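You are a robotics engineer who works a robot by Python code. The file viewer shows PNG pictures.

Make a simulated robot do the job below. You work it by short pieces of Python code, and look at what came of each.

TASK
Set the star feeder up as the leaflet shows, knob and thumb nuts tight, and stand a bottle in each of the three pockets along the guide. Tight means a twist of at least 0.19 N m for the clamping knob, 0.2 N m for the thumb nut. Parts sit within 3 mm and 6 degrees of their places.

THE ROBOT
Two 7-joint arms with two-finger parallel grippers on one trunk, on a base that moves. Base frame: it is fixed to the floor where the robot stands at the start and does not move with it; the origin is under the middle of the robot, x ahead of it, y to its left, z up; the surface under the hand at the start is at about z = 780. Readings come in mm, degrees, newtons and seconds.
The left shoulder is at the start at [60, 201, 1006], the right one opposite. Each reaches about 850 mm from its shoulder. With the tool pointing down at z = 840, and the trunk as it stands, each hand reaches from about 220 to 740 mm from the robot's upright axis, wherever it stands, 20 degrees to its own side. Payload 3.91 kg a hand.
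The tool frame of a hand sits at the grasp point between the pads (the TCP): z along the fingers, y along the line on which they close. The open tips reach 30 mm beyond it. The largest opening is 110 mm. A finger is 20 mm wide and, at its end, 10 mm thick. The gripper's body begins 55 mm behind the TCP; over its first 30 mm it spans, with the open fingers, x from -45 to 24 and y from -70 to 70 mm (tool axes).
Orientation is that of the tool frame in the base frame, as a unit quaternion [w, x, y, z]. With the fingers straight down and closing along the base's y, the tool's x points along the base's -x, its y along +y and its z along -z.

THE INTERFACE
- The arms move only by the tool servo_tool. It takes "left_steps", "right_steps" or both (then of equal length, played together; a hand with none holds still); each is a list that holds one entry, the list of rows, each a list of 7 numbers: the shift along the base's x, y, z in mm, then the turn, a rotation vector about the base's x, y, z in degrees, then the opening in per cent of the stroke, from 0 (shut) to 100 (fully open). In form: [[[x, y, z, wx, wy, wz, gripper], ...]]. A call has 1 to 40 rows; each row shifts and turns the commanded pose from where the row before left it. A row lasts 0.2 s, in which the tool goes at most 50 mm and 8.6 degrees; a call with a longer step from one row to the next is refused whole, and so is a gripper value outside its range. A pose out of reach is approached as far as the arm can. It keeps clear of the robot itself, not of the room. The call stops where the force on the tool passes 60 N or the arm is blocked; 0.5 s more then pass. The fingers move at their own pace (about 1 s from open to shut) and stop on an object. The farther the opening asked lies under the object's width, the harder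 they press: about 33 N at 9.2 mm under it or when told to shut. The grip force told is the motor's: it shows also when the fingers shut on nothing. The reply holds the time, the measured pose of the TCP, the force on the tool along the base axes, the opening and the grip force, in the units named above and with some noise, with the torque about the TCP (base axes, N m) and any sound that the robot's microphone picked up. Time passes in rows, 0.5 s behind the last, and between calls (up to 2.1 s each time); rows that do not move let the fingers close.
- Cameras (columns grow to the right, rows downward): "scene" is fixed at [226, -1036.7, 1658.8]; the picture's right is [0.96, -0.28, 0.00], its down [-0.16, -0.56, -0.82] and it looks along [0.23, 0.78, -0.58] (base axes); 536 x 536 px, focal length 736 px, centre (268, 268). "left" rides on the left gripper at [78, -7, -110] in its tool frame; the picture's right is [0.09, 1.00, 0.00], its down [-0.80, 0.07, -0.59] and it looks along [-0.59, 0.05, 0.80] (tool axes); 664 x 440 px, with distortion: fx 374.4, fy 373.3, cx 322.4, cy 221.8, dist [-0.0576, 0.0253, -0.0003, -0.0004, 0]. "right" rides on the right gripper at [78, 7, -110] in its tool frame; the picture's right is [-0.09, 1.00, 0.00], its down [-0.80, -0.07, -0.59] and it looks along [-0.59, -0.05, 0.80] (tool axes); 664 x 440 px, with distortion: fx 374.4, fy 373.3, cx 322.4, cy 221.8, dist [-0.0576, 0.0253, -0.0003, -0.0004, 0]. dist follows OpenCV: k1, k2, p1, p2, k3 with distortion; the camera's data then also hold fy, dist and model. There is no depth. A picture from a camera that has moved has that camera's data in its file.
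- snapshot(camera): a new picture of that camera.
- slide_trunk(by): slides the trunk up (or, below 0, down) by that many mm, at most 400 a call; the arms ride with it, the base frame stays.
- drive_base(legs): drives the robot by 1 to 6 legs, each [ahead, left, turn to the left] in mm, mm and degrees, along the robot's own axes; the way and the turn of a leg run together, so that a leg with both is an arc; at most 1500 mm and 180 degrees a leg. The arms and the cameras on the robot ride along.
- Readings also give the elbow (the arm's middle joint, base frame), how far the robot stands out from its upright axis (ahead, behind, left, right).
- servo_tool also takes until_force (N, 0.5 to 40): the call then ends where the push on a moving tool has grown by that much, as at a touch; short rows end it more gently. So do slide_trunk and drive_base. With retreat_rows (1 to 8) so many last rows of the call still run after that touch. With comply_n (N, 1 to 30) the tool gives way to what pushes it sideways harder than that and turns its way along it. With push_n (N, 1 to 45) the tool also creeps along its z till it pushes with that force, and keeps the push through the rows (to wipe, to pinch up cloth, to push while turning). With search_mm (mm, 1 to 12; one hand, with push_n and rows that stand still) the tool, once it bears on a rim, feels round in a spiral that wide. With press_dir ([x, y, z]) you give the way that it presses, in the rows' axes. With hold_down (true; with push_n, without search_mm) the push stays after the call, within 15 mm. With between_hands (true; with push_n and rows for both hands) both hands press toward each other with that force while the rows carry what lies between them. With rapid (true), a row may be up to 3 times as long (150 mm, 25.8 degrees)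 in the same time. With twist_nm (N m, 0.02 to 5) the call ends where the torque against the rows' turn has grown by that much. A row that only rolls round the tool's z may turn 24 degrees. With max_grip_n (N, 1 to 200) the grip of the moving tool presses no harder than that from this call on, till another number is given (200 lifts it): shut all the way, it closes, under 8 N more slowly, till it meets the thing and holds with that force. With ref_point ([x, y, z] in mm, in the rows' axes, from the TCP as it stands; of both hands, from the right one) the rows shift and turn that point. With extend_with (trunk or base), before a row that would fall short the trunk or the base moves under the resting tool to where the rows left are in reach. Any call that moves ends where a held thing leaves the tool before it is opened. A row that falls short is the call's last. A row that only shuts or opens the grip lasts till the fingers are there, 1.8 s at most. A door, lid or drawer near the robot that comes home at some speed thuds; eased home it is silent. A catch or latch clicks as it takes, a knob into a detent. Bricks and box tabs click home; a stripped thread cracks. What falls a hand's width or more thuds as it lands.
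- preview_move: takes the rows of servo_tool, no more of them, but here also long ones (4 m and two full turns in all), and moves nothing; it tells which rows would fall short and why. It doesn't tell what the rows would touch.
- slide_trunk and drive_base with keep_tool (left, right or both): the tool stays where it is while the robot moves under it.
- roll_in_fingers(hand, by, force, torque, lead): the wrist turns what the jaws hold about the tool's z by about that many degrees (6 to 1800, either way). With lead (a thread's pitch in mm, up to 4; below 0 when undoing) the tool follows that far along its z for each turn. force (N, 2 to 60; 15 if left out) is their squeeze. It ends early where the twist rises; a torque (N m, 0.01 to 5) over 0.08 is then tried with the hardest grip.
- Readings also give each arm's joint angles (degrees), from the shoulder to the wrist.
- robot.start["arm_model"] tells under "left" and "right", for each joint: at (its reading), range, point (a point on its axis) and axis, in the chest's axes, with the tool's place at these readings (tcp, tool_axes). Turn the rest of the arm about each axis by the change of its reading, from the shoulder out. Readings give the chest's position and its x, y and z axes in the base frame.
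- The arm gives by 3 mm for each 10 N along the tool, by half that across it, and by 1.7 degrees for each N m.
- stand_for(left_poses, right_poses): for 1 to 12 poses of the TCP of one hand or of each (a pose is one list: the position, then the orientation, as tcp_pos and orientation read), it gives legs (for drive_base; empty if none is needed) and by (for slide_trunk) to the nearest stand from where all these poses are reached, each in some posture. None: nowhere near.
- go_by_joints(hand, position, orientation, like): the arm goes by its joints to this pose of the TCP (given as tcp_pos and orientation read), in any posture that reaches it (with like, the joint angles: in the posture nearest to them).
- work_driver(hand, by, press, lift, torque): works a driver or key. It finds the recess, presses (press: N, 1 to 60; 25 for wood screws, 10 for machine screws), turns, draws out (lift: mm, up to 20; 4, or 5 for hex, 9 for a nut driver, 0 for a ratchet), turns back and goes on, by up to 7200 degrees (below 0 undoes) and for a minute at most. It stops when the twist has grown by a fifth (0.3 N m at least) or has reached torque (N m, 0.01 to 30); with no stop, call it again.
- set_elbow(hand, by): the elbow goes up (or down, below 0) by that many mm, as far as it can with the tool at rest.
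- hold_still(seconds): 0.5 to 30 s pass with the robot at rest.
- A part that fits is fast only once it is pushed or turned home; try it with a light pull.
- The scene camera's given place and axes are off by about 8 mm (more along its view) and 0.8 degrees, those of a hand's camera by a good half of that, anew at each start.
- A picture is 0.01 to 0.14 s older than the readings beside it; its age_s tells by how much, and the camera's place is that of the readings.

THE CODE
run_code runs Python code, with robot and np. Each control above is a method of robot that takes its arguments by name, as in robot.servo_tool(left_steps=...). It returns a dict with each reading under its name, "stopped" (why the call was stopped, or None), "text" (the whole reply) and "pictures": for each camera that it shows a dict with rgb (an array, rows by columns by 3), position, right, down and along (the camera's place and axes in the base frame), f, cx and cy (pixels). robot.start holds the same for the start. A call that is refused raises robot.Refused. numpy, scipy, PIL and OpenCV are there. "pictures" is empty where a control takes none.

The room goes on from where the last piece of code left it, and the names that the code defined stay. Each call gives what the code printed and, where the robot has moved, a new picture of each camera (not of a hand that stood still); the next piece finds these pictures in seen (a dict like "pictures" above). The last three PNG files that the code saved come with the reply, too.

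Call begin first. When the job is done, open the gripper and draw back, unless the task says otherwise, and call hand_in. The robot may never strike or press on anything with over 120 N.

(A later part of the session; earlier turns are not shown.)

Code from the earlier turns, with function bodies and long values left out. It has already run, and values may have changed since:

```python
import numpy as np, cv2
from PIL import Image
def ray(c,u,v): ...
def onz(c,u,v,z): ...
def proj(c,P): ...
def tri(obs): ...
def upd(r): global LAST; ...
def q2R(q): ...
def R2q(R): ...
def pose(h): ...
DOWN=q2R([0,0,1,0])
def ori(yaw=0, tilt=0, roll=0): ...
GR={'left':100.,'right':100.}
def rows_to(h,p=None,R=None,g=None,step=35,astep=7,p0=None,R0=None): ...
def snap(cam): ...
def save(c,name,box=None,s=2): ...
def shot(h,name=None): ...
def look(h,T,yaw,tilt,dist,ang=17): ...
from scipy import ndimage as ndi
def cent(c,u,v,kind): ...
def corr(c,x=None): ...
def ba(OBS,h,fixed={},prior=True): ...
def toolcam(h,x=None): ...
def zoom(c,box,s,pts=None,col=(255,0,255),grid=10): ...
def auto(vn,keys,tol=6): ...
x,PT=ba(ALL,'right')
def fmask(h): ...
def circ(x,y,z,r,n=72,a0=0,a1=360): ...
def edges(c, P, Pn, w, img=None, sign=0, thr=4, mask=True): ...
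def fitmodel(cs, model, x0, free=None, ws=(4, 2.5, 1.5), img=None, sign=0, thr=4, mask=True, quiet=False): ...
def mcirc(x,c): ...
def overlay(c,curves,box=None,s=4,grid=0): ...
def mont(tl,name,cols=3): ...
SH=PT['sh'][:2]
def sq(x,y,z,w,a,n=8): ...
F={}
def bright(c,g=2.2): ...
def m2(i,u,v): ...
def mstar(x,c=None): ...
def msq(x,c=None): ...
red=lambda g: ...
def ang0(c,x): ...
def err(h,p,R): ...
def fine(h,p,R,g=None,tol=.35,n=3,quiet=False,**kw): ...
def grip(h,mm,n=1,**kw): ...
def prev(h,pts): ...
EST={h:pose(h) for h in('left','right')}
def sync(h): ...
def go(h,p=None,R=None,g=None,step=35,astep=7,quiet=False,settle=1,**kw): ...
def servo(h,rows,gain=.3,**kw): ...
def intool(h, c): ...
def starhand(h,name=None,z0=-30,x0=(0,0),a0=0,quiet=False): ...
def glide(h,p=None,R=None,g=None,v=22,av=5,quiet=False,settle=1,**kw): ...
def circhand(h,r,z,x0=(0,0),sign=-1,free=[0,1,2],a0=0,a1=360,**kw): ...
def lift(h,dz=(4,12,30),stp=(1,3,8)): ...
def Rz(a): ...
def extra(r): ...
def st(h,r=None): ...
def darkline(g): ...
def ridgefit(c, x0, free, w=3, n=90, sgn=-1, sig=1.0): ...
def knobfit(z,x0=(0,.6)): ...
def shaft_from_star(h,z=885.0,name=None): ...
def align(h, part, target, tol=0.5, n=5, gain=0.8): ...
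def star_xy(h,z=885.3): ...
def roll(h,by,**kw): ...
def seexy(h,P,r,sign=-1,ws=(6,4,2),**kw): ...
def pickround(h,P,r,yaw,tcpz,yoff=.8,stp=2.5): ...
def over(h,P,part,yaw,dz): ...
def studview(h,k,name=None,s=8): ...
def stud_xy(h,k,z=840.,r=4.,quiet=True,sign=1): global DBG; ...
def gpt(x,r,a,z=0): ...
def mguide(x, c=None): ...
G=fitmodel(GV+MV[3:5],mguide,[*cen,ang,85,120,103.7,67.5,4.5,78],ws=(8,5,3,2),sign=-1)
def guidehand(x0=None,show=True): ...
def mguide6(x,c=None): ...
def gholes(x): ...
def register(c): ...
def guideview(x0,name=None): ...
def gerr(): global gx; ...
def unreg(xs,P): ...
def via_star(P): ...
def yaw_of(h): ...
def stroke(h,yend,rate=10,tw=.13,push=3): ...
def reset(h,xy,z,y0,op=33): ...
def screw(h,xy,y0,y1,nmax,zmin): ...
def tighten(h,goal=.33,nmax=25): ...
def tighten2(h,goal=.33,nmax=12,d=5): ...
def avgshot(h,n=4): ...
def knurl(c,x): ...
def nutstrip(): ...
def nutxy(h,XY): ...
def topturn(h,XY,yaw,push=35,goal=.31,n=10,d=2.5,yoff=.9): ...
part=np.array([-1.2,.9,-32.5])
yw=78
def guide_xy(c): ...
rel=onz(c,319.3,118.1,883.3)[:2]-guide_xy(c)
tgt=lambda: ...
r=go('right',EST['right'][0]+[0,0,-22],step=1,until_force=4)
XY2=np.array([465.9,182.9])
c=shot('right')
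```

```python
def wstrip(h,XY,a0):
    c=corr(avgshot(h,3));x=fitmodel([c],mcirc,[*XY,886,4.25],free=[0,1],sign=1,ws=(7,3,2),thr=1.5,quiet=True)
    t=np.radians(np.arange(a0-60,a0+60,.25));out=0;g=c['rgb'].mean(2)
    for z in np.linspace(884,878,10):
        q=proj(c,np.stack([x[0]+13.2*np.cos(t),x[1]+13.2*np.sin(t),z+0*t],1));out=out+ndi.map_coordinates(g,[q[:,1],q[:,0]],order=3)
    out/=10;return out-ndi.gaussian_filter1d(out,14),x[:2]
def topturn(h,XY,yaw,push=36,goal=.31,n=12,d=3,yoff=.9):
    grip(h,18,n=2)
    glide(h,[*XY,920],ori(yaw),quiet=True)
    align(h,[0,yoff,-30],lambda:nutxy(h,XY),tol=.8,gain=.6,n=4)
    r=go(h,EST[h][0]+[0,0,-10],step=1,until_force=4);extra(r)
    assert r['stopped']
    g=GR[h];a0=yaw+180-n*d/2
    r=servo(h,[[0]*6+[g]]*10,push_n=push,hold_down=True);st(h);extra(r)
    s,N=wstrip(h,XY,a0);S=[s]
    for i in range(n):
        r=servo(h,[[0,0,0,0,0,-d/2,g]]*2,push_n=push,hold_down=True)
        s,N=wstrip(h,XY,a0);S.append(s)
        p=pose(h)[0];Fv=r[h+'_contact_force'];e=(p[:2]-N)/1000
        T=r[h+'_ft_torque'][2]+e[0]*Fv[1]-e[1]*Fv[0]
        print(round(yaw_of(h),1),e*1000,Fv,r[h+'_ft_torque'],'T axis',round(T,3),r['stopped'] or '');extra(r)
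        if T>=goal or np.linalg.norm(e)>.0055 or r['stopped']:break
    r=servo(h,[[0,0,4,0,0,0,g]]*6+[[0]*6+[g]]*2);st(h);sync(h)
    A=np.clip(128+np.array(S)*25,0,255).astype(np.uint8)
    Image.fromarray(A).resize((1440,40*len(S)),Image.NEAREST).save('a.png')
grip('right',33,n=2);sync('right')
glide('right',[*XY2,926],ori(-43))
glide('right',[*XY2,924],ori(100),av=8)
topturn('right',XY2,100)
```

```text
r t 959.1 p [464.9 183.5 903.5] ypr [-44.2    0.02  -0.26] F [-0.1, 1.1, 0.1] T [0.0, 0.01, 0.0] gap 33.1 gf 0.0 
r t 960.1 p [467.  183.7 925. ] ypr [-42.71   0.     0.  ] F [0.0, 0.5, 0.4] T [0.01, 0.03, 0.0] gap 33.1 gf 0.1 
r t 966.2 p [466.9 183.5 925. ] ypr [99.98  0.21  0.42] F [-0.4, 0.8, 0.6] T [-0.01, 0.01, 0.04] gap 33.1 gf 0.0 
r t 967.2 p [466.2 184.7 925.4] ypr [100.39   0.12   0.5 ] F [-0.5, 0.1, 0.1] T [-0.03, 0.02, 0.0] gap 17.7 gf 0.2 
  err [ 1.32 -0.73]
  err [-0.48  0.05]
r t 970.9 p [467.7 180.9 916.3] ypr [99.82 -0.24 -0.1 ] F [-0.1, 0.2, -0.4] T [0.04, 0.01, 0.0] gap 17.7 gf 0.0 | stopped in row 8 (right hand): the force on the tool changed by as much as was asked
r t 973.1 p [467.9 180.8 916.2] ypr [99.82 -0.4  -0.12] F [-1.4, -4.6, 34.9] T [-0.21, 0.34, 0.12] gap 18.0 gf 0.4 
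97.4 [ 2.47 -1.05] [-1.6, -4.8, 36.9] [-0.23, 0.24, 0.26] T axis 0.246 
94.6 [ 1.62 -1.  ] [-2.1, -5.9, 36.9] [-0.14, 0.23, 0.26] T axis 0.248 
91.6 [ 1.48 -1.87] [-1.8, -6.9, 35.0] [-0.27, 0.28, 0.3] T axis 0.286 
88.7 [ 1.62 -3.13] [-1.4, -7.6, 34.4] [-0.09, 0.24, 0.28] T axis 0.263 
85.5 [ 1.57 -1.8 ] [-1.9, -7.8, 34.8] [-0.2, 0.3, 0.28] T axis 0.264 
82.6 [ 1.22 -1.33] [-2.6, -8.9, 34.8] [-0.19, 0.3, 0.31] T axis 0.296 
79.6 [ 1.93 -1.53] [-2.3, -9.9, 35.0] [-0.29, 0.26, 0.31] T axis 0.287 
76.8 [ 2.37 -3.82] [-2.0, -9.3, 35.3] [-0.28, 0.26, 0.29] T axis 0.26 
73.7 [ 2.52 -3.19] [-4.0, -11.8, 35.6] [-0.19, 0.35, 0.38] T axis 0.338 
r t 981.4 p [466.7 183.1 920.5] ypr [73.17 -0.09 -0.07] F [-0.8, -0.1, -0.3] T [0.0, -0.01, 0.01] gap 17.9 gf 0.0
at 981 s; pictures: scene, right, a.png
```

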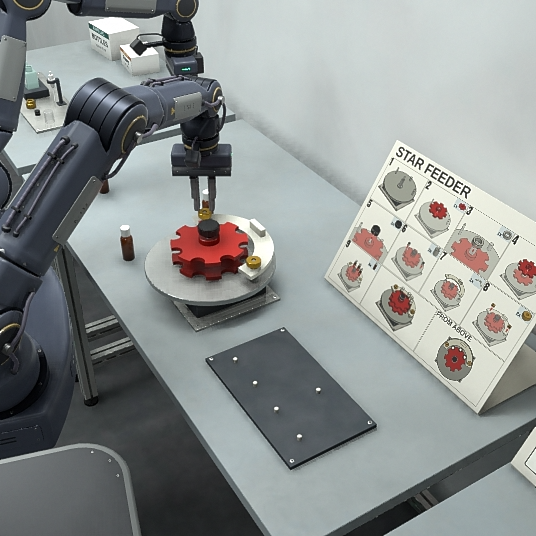

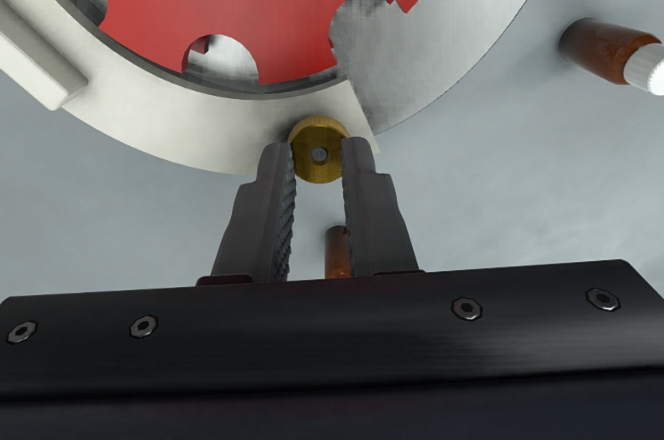

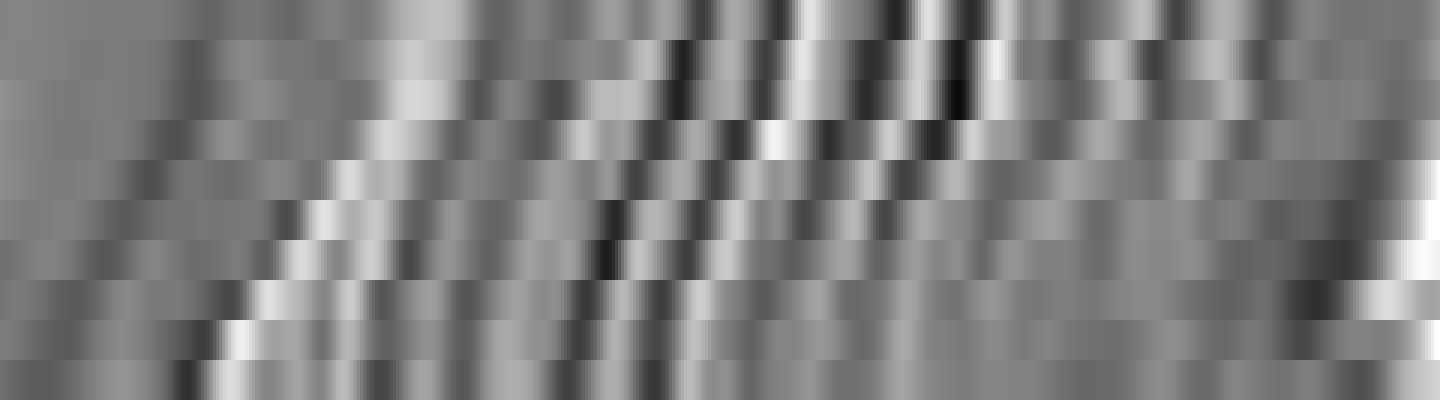

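```python
glide('right',[466,183,985],ori(73),v=15)
glide('right',[450,-200,1000],ori(20),g=100,v=30,av=8)
sync('left')
BV=[]
for i,(yaw,tilt,dist) in enumerate([(14,15,240),(-45,15,240),(60,25,240)]):
    p,R=look('left',[497.5,307.3,825],yaw,tilt,dist,20)
    glide('left',p,R,av=8,v=30,settle=2)
    BV.append(corr(shot('left','Bt%d'%i)))
cap=fitmodel(BV,mcirc,[497.5,307.3,854.5,10],ws=(6,3,2),sign=-1)
mont([overlay(c,[circ(*cap,36),circ(*cap[:2],841,10.5,36),circ(*cap[:2],780,12.3,36),circ(*cap[:2],830,12.3,36)],s=5) for c in BV],'a.png')
```

```text
r t 983.5 p [466.1 182.5 986.6] ypr [72.75 -0.07  0.09] F [-0.9, 0.3, 0.4] T [-0.01, 0.02, 0.0] gap 17.9 gf 0.0 
r t 988.6 p [ 449.9 -200.8  999.3] ypr [20.15  0.23  0.04] F [0.5, 0.1, 0.0] T [0.0, 0.02, 0.0] gap 110.3 gf 0.1 
l t 991.2 p [462.  306.4 934.9] ypr [ 14.23 -14.84   0.12] F [0.3, -0.1, 0.4] T [-0.01, -0.01, 0.06] gap 109.4 gf 0.1 
l t 994.1 p [477.8 336.4 936.2] ypr [-45.32 -14.94   0.01] F [0.1, -0.9, 0.6] T [0.06, -0.03, 0.0] gap 109.4 gf 0.1 
l t 999.5 p [464.9 266.  927.5] ypr [ 59.55 -25.01   0.21] F [-0.5, 0.1, -0.1] T [0.0, -0.01, 0.02] gap 109.4 gf 0.1 
fit [498.68 308.79 853.76   9.3 ] n 171 med 0.54
at 1000 s; pictures: scene, right, left, a.png
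```

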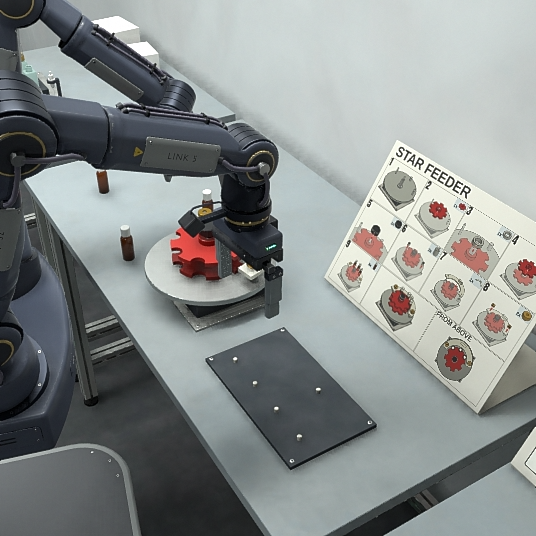

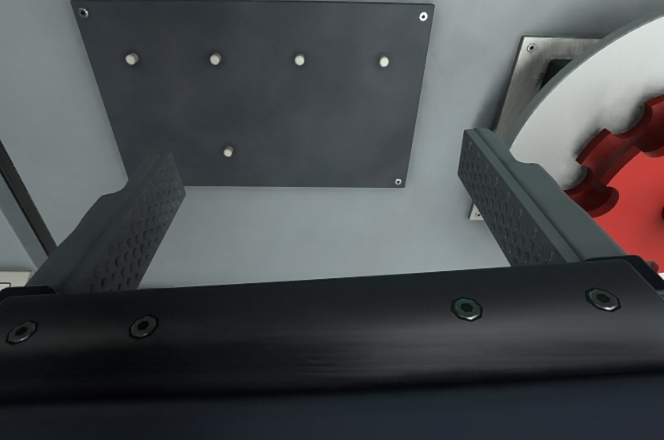

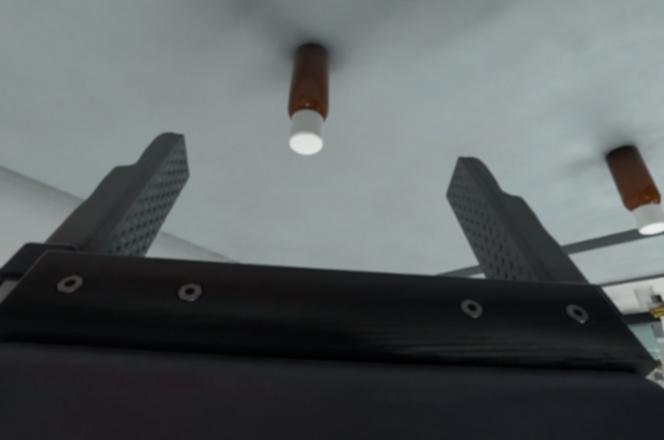

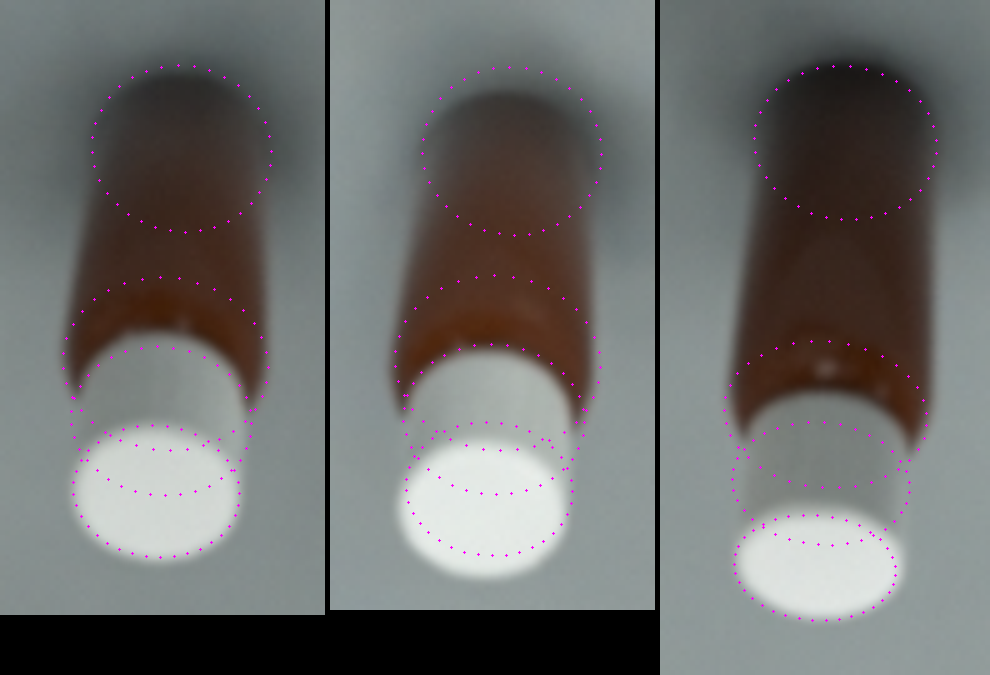

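```python
def capxy(h,P):
    c=corr(shot(h));x=fitmodel([c],mcirc,[*P[:2],854.3,9.4],free=[0,1,3],sign=-1,ws=(9,5,2.5),thr=4,quiet=True)
    global DBG;DBG=(c,x);return x[:2]
def pickbottle(P,yaw,h='left'):
    glide(h,[P[0],P[1],945],ori(yaw),g=40,v=30,av=8)
    glide(h,[P[0],P[1],905],ori(yaw),settle=2)
    Q=capxy(h,P);print('cap',Q,DBG[1][3]);t0=overlay(DBG[0],[circ(*DBG[1],36)],s=6)
    assert np.linalg.norm(Q-P[:2])<6
    glide(h,[Q[0],Q[1],892],ori(yaw),quiet=True)
    r=go(h,[Q[0],Q[1],869.5],step=3,until_force=3);extra(r);assert not r['stopped']
    align(h,[0,.15,-15],lambda:capxy(h,Q),tol=.7,gain=.6,n=4);t1=overlay(DBG[0],[circ(*DBG[1],36)],s=6)
    r=grip(h,0,n=4);extra(r)
    lift(h,(4,10,25),(1,3,6))
    c=intool(h,shot(h));c.pop('h')
    x=fitmodel([c],mcirc,[0,.15,-15.2,9.4],free=[0,1,3],sign=-1,ws=(6,4,2),thr=4)
    m=lambda x,c:(circ(*x,40,100,260),circ(x[0],x[1],x[2],x[3]+.2,40,100,260))
    b=fitmodel([c],m,[x[0],x[1],-88.5,11.8],free=[0,1],sign=1,ws=(6,4,2),thr=3)
    mont([t0,t1,overlay(c,[circ(*x,36),m(b,c)[0]],s=6)],'a.png')
    return x,b
capH,botH=pickbottle(np.array([498,308.]),-30.35)
```

```text
l t 1003.7 p [497.9 308.4 946.3] ypr [-30.38  -0.25  -0.05] F [-0.2, 0.0, 0.5] T [0.0, -0.01, 0.0] gap 44.0 gf 0.1 
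l t 1005.1 p [497.9 309.3 903.2] ypr [-30.38  -0.25  -0.05] F [0.5, 0.0, -0.2] T [0.01, -0.03, 0.01] gap 44.0 gf 0.0 
cap [496.8  306.84] 9.173647348805842
l t 1008.4 p [496.7 307.3 869. ] ypr [-30.38  -0.25  -0.05] F [0.5, 0.2, -0.5] T [0.02, -0.03, 0.02] gap 44.0 gf 0.0 
  err [1.63 0.8 ]
  err [-0.63 -0.06]
l t 1010.7 p [497.7 308.7 870.7] ypr [-30.38  -0.06  -0.22] F [0.3, -0.3, -0.5] T [-0.02, 0.0, 0.02] gap 17.5 gf 33.2 
l t 1012.0 p [498.7 308.  873.7] ypr [-30.27  -0.06  -0.22] F [-0.9, -0.2, -0.8] T [-0.01, -0.03, -0.03] gap 17.5 gf 33.2 
l t 1013.3 p [496.8 307.4 884. ] ypr [-30.27  -0.06  -0.22] F [0.3, -0.8, -0.4] T [-0.02, 0.02, 0.0] gap 17.5 gf 33.2 
l t 1014.8 p [497.  307.5 908. ] ypr [-30.27  -0.06  -0.22] F [0.8, 0.1, -0.6] T [-0.02, -0.01, 0.0] gap 17.5 gf 33.1 
fit [ -1.29   0.28 -15.2    8.56] n 42 med 0.88
fit [  2.59   1.42 -88.5   11.8 ] n 25 med 0.41
at 1015 s; pictures: scene, left, a.png
```

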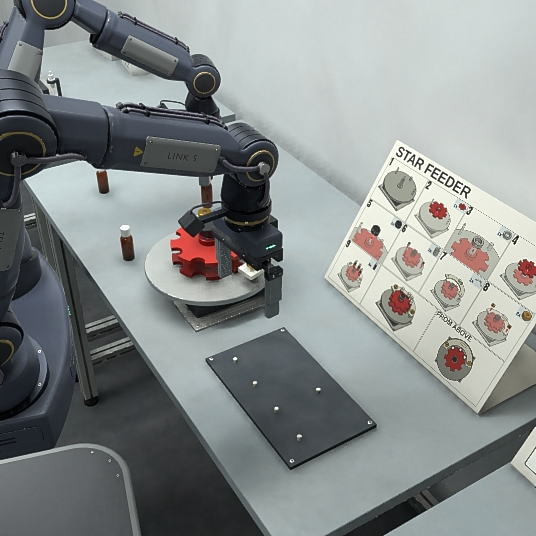

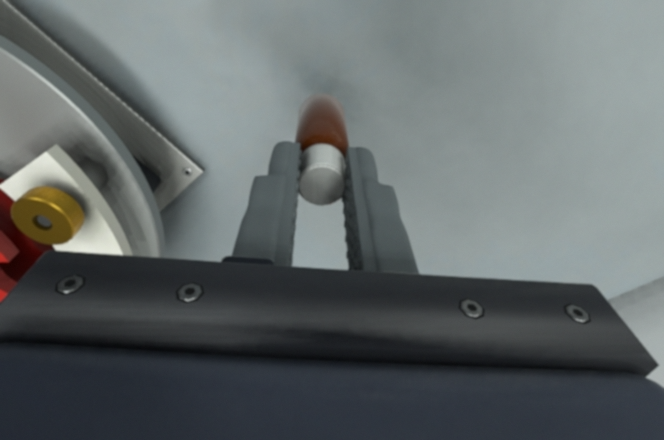

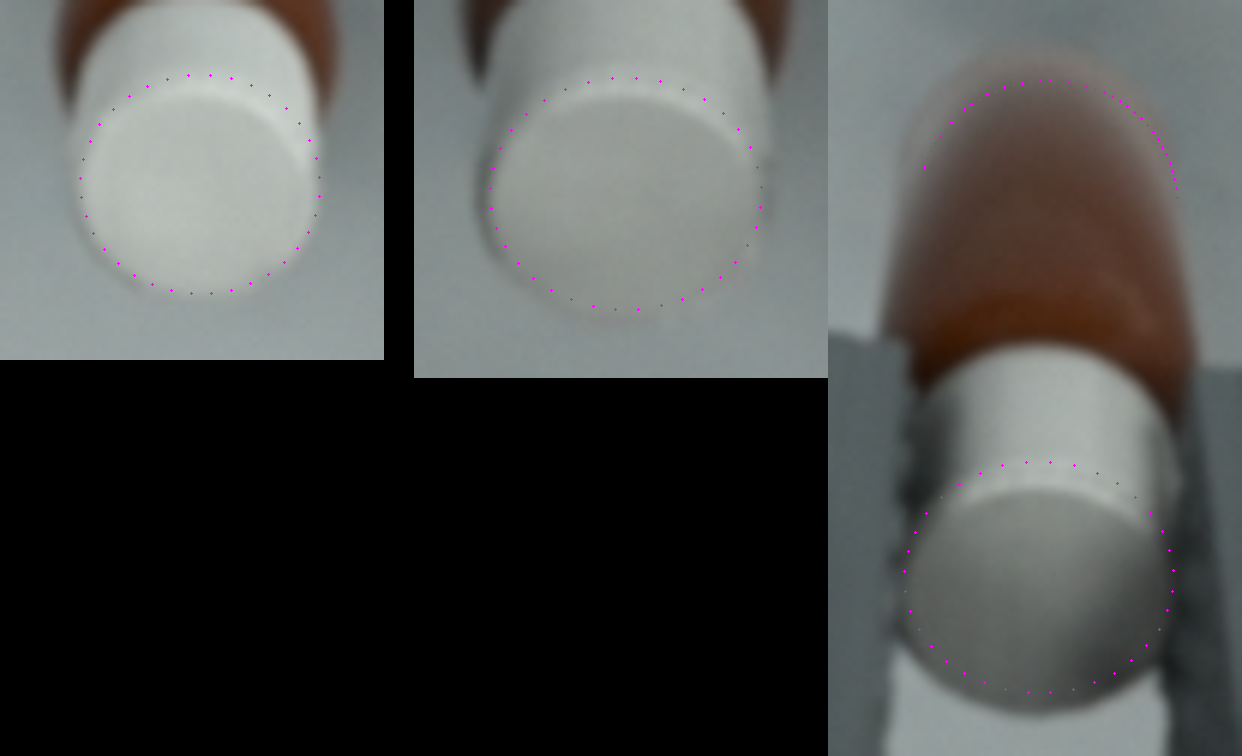

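```python
def pocket(a,r=70.2): return np.array([SH[0]+r*np.cos(np.radians(a)),SH[1]+r*np.sin(np.radians(a)),885.])
def star_fit(h):
    c=corr(shot(h));xs=fitmodel([c],mstar,[*SH,885.2,*F['starA'][3:6],14.65],free=[0,1],img=red,sign=-1,ws=(6,3,2),quiet=True)
    global DBG;DBG=(c,xs);return xs[:2]
def overpocket(a,part,h='left'):
    P=pocket(a)
    glide(h,[*pose(h)[0][:2],1022],v=18)
    glide(h,over(h,P,part,a,48),ori(a),v=22)
    glide(h,over(h,P,part,a,6),ori(a),v=12,settle=2)
    e=align(h,part,lambda:star_fit(h)-SH+P[:2],tol=.6,gain=.6)
    c,xs=DBG;p,R=pose(h);b=p+(R*DOWN.inv()).apply(part)
    mont([overlay(c,[mstar(xs)[0],circ(*b,12,48)],box=(200,10,440,210),s=5)],'a.png')
part=np.array([0,.2,-89.])
overpocket(-30.35,part)
```

```text
l t 1017.1 p [ 499.3  307.8 1022.3] ypr [-30.27  -0.17  -0.19] F [0.5, -0.4, -0.7] T [0.0, 0.01, 0.01] gap 17.5 gf 33.2 
l t 1021.4 p [ 511.3   43.8 1021.4] ypr [-30.38   0.2    0.3 ] F [0.3, 1.8, -0.6] T [0.0, 0.0, -0.01] gap 17.5 gf 33.4 
l t 1023.1 p [512.9  43.1 979.7] ypr [-30.38   0.2    0.3 ] F [-1.2, -0.4, -0.6] T [0.04, 0.0, -0.01] gap 17.5 gf 33.4 
  err [-1.35 -0.23]
  err [ 0.04 -0.85]
  err [ 0.09 -0.88]
  err [0.71 0.28]
  err [-1.96  0.69]
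at 1026 s; pictures: scene, left, a.png
```

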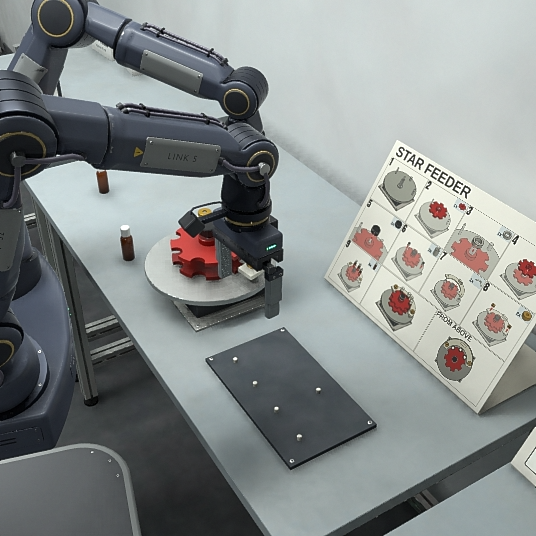

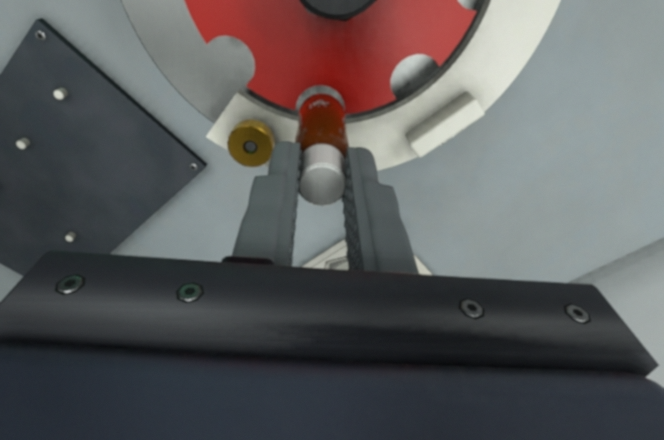

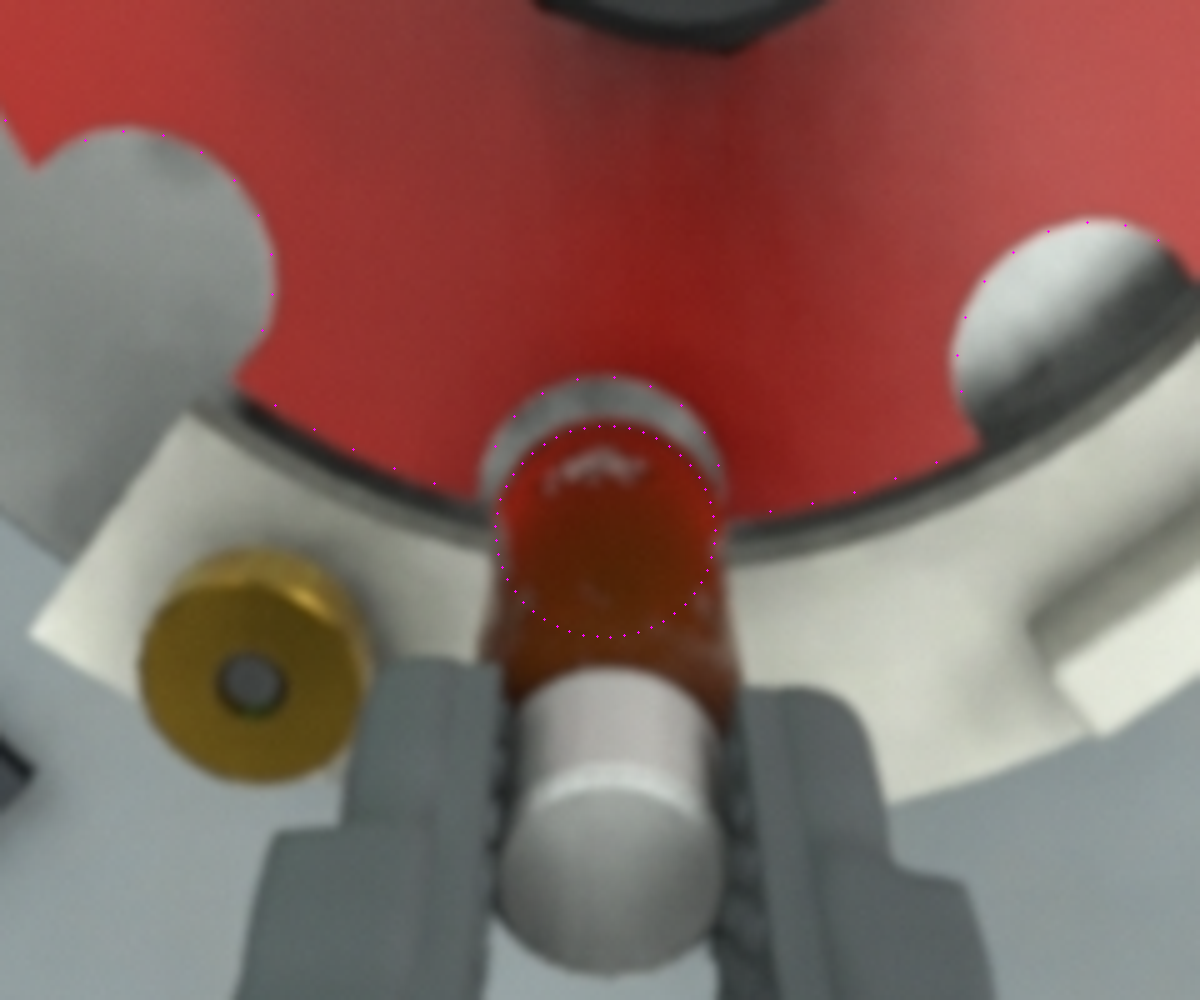

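```python
def lowerbottle(a,part,h='left',thr=3):
    P=pocket(a,69.9);tg=lambda:star_fit(h)-SH+P[:2]
    for z in(964,948,922):
        for k in range(4):
            r=go(h,[*EST[h][0][:2],z],step=1.5,until_force=thr);extra(r)
            if not r['stopped'] or pose(h)[0][2]<931.5:break
            e=align(h,part,tg,n=1)
            go(h,EST[h][0]+[*np.clip(e*.8,-1.5,1.5),1.5],quiet=True)
        else: return False
        if z>930: align(h,part,tg,n=2,tol=.8,gain=.5)
    return r['stopped'] is not None
part=np.array([-.8,.2,-89.])
go('left',EST['left'][0]+[-.6,.3,0],quiet=True)
ok=lowerbottle(-30.35,part);print(ok)
c=shot('left');mont([zoom(c,(200,10,440,210),5,grid=0)],'a.png')
```

```text
l t 1028.9 p [511.8  43.2 963.7] ypr [-30.38   0.2    0.3 ] F [-0.2, -1.3, -1.3] T [-0.02, 0.01, 0.02] gap 17.5 gf 33.5 
  err [-0.65 -0.56]
  err [-0.65 -0.35]
l t 1032.1 p [510.6  43.4 948.4] ypr [-30.38   0.2    0.3 ] F [-0.4, -0.1, -0.8] T [0.02, -0.01, 0.0] gap 17.5 gf 33.2 
  err [ 1.5  -0.47]
  err [-1.22  1.53]
l t 1036.4 p [512.3  42.9 929.2] ypr [-30.38   0.2    0.3 ] F [-0.6, -0.5, -0.1] T [-0.01, 0.0, 0.0] gap 17.5 gf 32.9 | stopped in row 16 (left hand): the force on the tool changed by as much as was asked
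True
at 1036 s; pictures: scene, left, a.png
```

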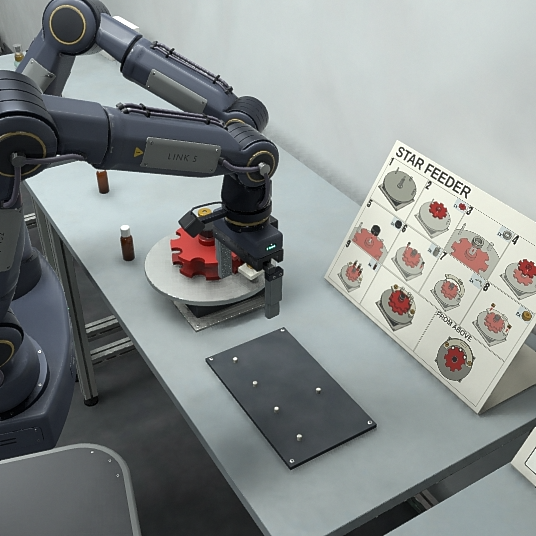

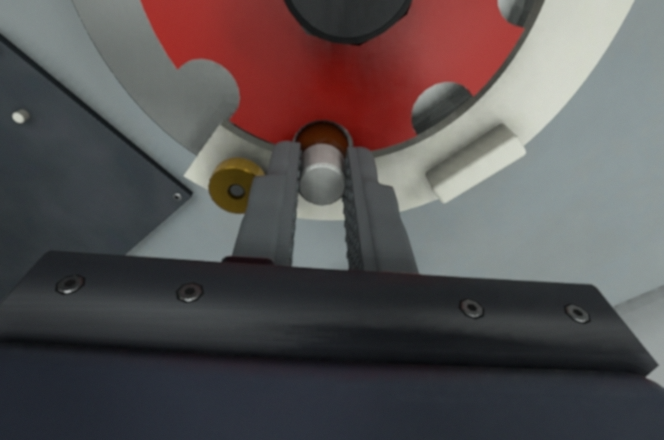

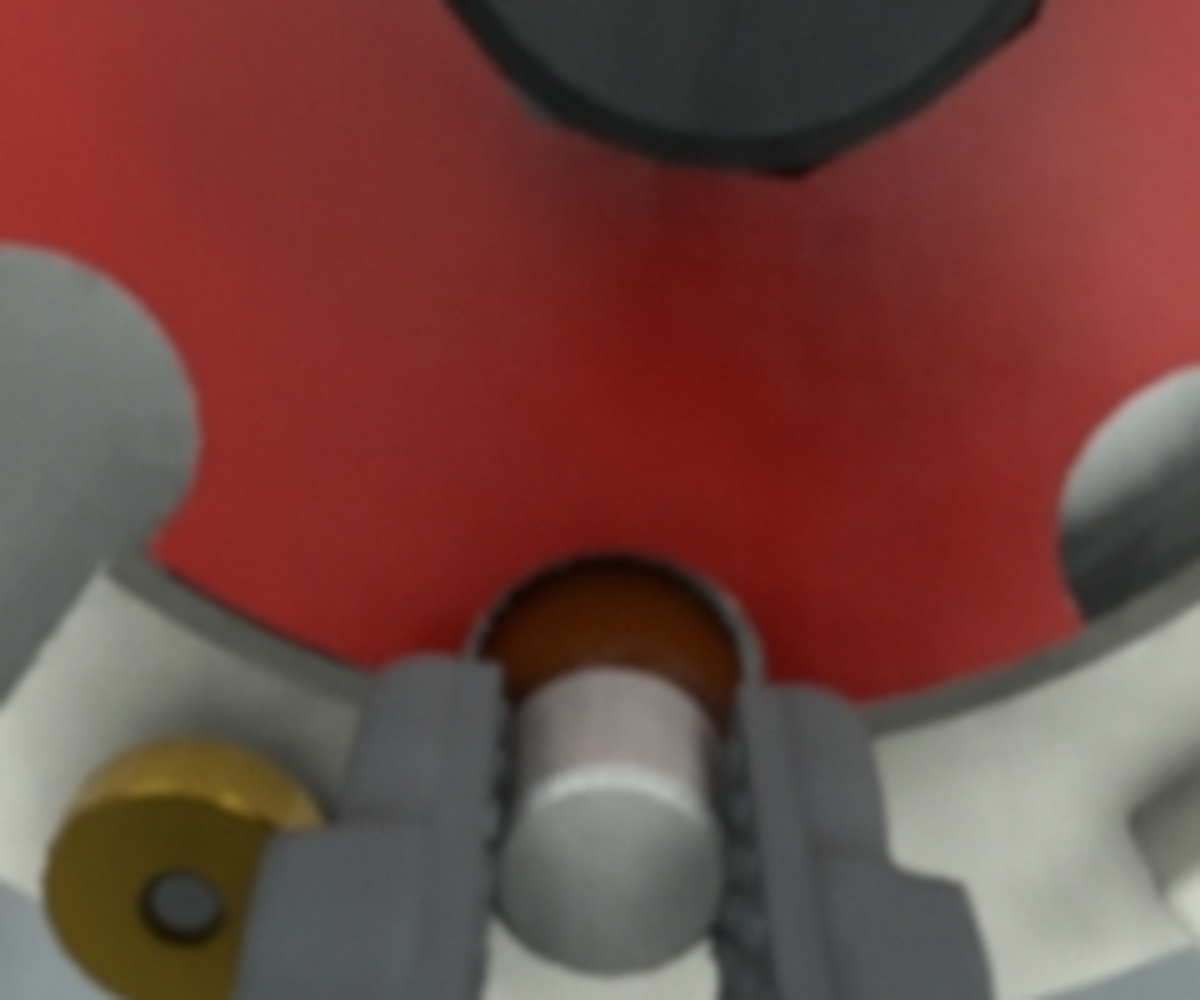

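```python
grip('left',32,n=2)
glide('left',EST['left'][0]+[0,0,70],v=12)
c=shot('left');mont([zoom(c,(200,10,440,210),4,grid=0)],'b.png')
glide('left',[400,400,1000],ori(14.65),v=30)
capH,botH=pickbottle(np.array([294.5,501.]),14.65)
```

```text
l t 1037.4 p [512.3  42.8 929.5] ypr [-30.38   0.31   0.27] F [0.3, -0.3, 0.1] T [0.02, -0.01, -0.04] gap 32.6 gf 0.0 
l t 1039.9 p [512.8  44.4 999.8] ypr [-30.38   0.31   0.27] F [0.2, -1.4, 0.6] T [-0.02, -0.01, -0.01] gap 32.6 gf 0.0 
l t 1044.2 p [ 399.5  401.2 1001. ] ypr [14.82 -0.08 -0.24] F [-0.3, -0.4, -0.2] T [0.01, 0.0, 0.02] gap 32.6 gf 0.1 
l t 1046.7 p [296.3 500.6 945.3] ypr [14.59  0.03 -0.23] F [-0.6, 0.2, 0.7] T [0.04, -0.01, 0.03] gap 44.3 gf 0.0 
l t 1048.2 p [294.7 500.3 904.1] ypr [14.7  -0.13  0.1 ] F [-0.3, 0.5, 0.2] T [0.0, 0.02, -0.03] gap 44.3 gf 0.0 
cap [293.08 503.39] 9.250573650122364
l t 1051.3 p [292.4 504.2 869. ] ypr [14.7  -0.13  0.1 ] F [-0.6, -0.3, 0.4] T [0.03, 0.0, -0.01] gap 44.3 gf 0.0 
  err [ 0.56 -0.71]
  err [ 1.02 -0.4 ]
  err [-1.24  0.22]
  err [-0.25  0.57]
l t 1055.4 p [292.4 502.5 868.5] ypr [14.7   0.11  0.01] F [0.8, 0.2, 0.4] T [0.0, -0.01, 0.02] gap 17.7 gf 33.8 
l t 1056.7 p [292.6 501.7 873.3] ypr [14.7   0.11  0.01] F [-0.4, 0.3, 0.0] T [0.02, -0.01, -0.01] gap 17.7 gf 32.8 
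l t 1058.0 p [292.3 503.9 883.9] ypr [14.82 -0.11 -0.01] F [0.5, 0.5, -0.7] T [0.01, -0.03, -0.01] gap 17.7 gf 33.1 
l t 1059.5 p [293.6 502.9 908.4] ypr [14.82 -0.11 -0.01] F [0.4, 0.3, 0.0] T [-0.01, -0.02, -0.03] gap 17.7 gf 33.0 
fit [ -0.72   0.34 -15.2    8.81] n 47 med 0.72
fit [  2.14  -1.31 -88.5   11.8 ] n 39 med 0.49
at 1060 s; pictures: scene, left, b.png, a.png
```

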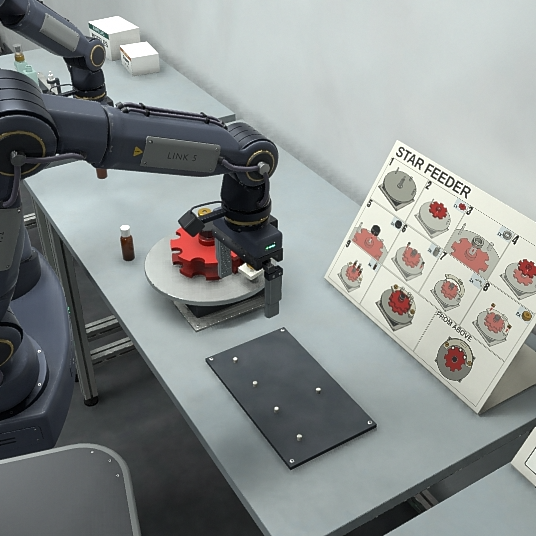

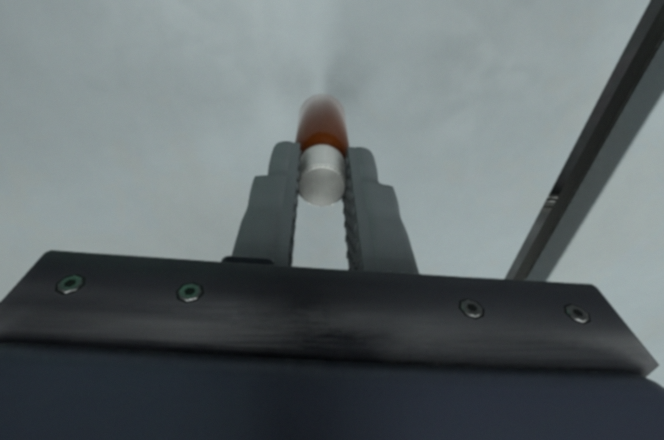

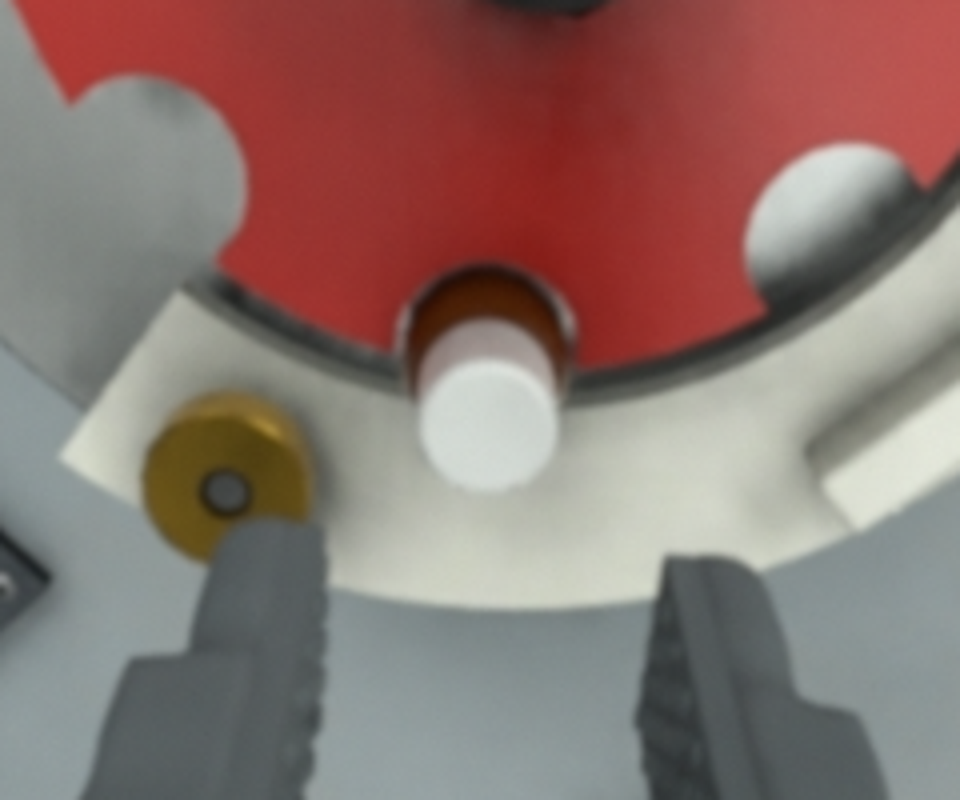

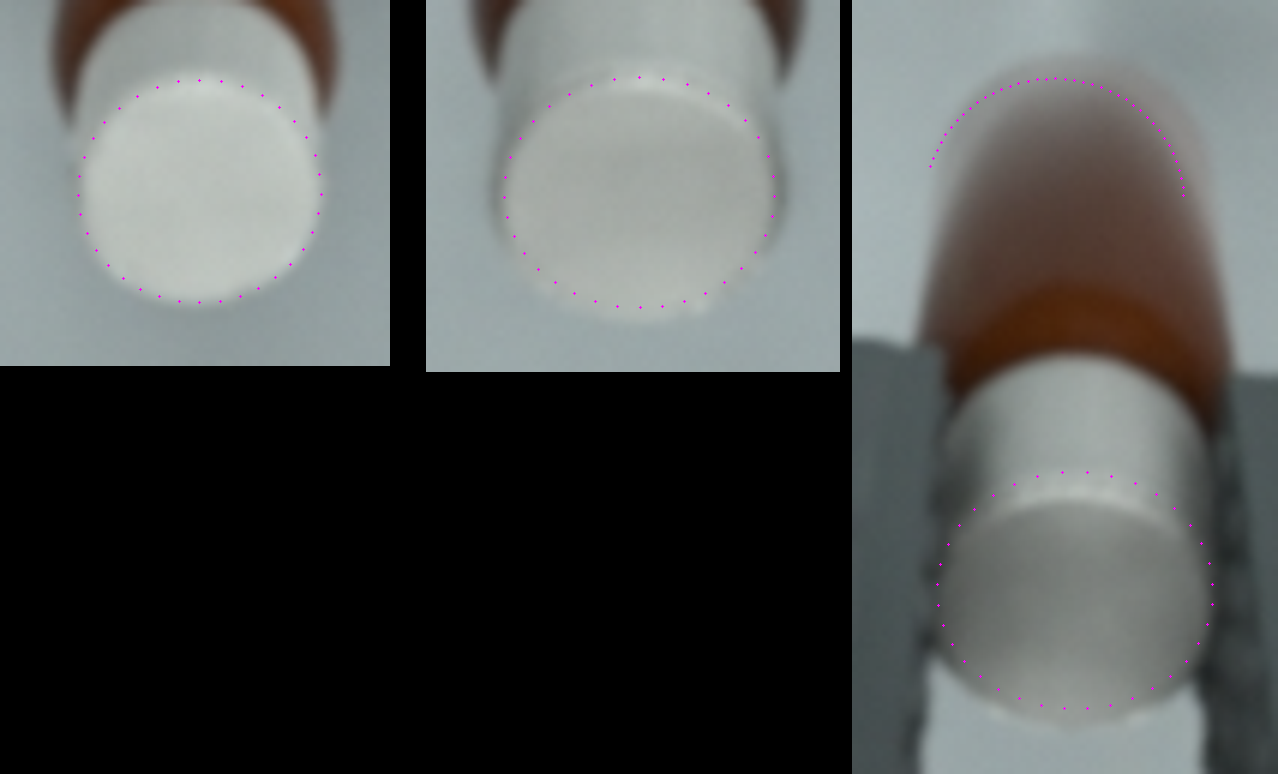

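```python
part=np.array([-.6,.2,-88.5])
overpocket(14.65,part)
ok=lowerbottle(14.65,part);print(ok)
c=shot('left');mont([zoom(c,(160,10,480,230),4,grid=0)],'b.png')
```

```text
l t 1061.8 p [ 292.1  503.9 1022.5] ypr [14.82 -0.11 -0.01] F [0.0, 0.8, -1.0] T [0.01, -0.01, -0.01] gap 17.7 gf 33.0 
l t 1070.0 p [ 521.    98.7 1021.7] ypr [14.82 -0.11 -0.01] F [-0.4, -0.1, 0.0] T [-0.01, 0.0, 0.0] gap 17.7 gf 33.3 
l t 1071.6 p [520.7  99.8 979.2] ypr [14.82 -0.11 -0.01] F [-0.2, 0.6, -1.1] T [0.01, 0.0, 0.01] gap 17.7 gf 32.5 
  err [-1.56 -4.21]
  err [0.02 1.75]
  err [ 1.38 -1.23]
  err [-0.79 -1.08]
  err [-0.35  1.52]
l t 1077.1 p [519.1  94.2 964.4] ypr [14.82  0.    0.  ] F [-0.9, 0.0, 0.3] T [0.03, 0.0, -0.01] gap 17.7 gf 32.7 
  err [0.11 2.69]
  err [0.81 0.58]
l t 1080.5 p [520.3  96.7 947. ] ypr [14.82  0.    0.  ] F [-0.2, 0.4, -0.4] T [0.0, 0.02, 0.0] gap 17.7 gf 33.3 
  err [-0.67  0.87]
  err [-0.57  0.95]
l t 1085.0 p [520.6  97.5 928.6] ypr [14.82  0.    0.  ] F [-0.5, -0.3, -0.7] T [0.01, 0.03, 0.01] gap 17.7 gf 33.0 | stopped in row 16 (left hand): the force on the tool changed by as much as was asked
True
at 1085 s; pictures: scene, left, a.png, b.png
```

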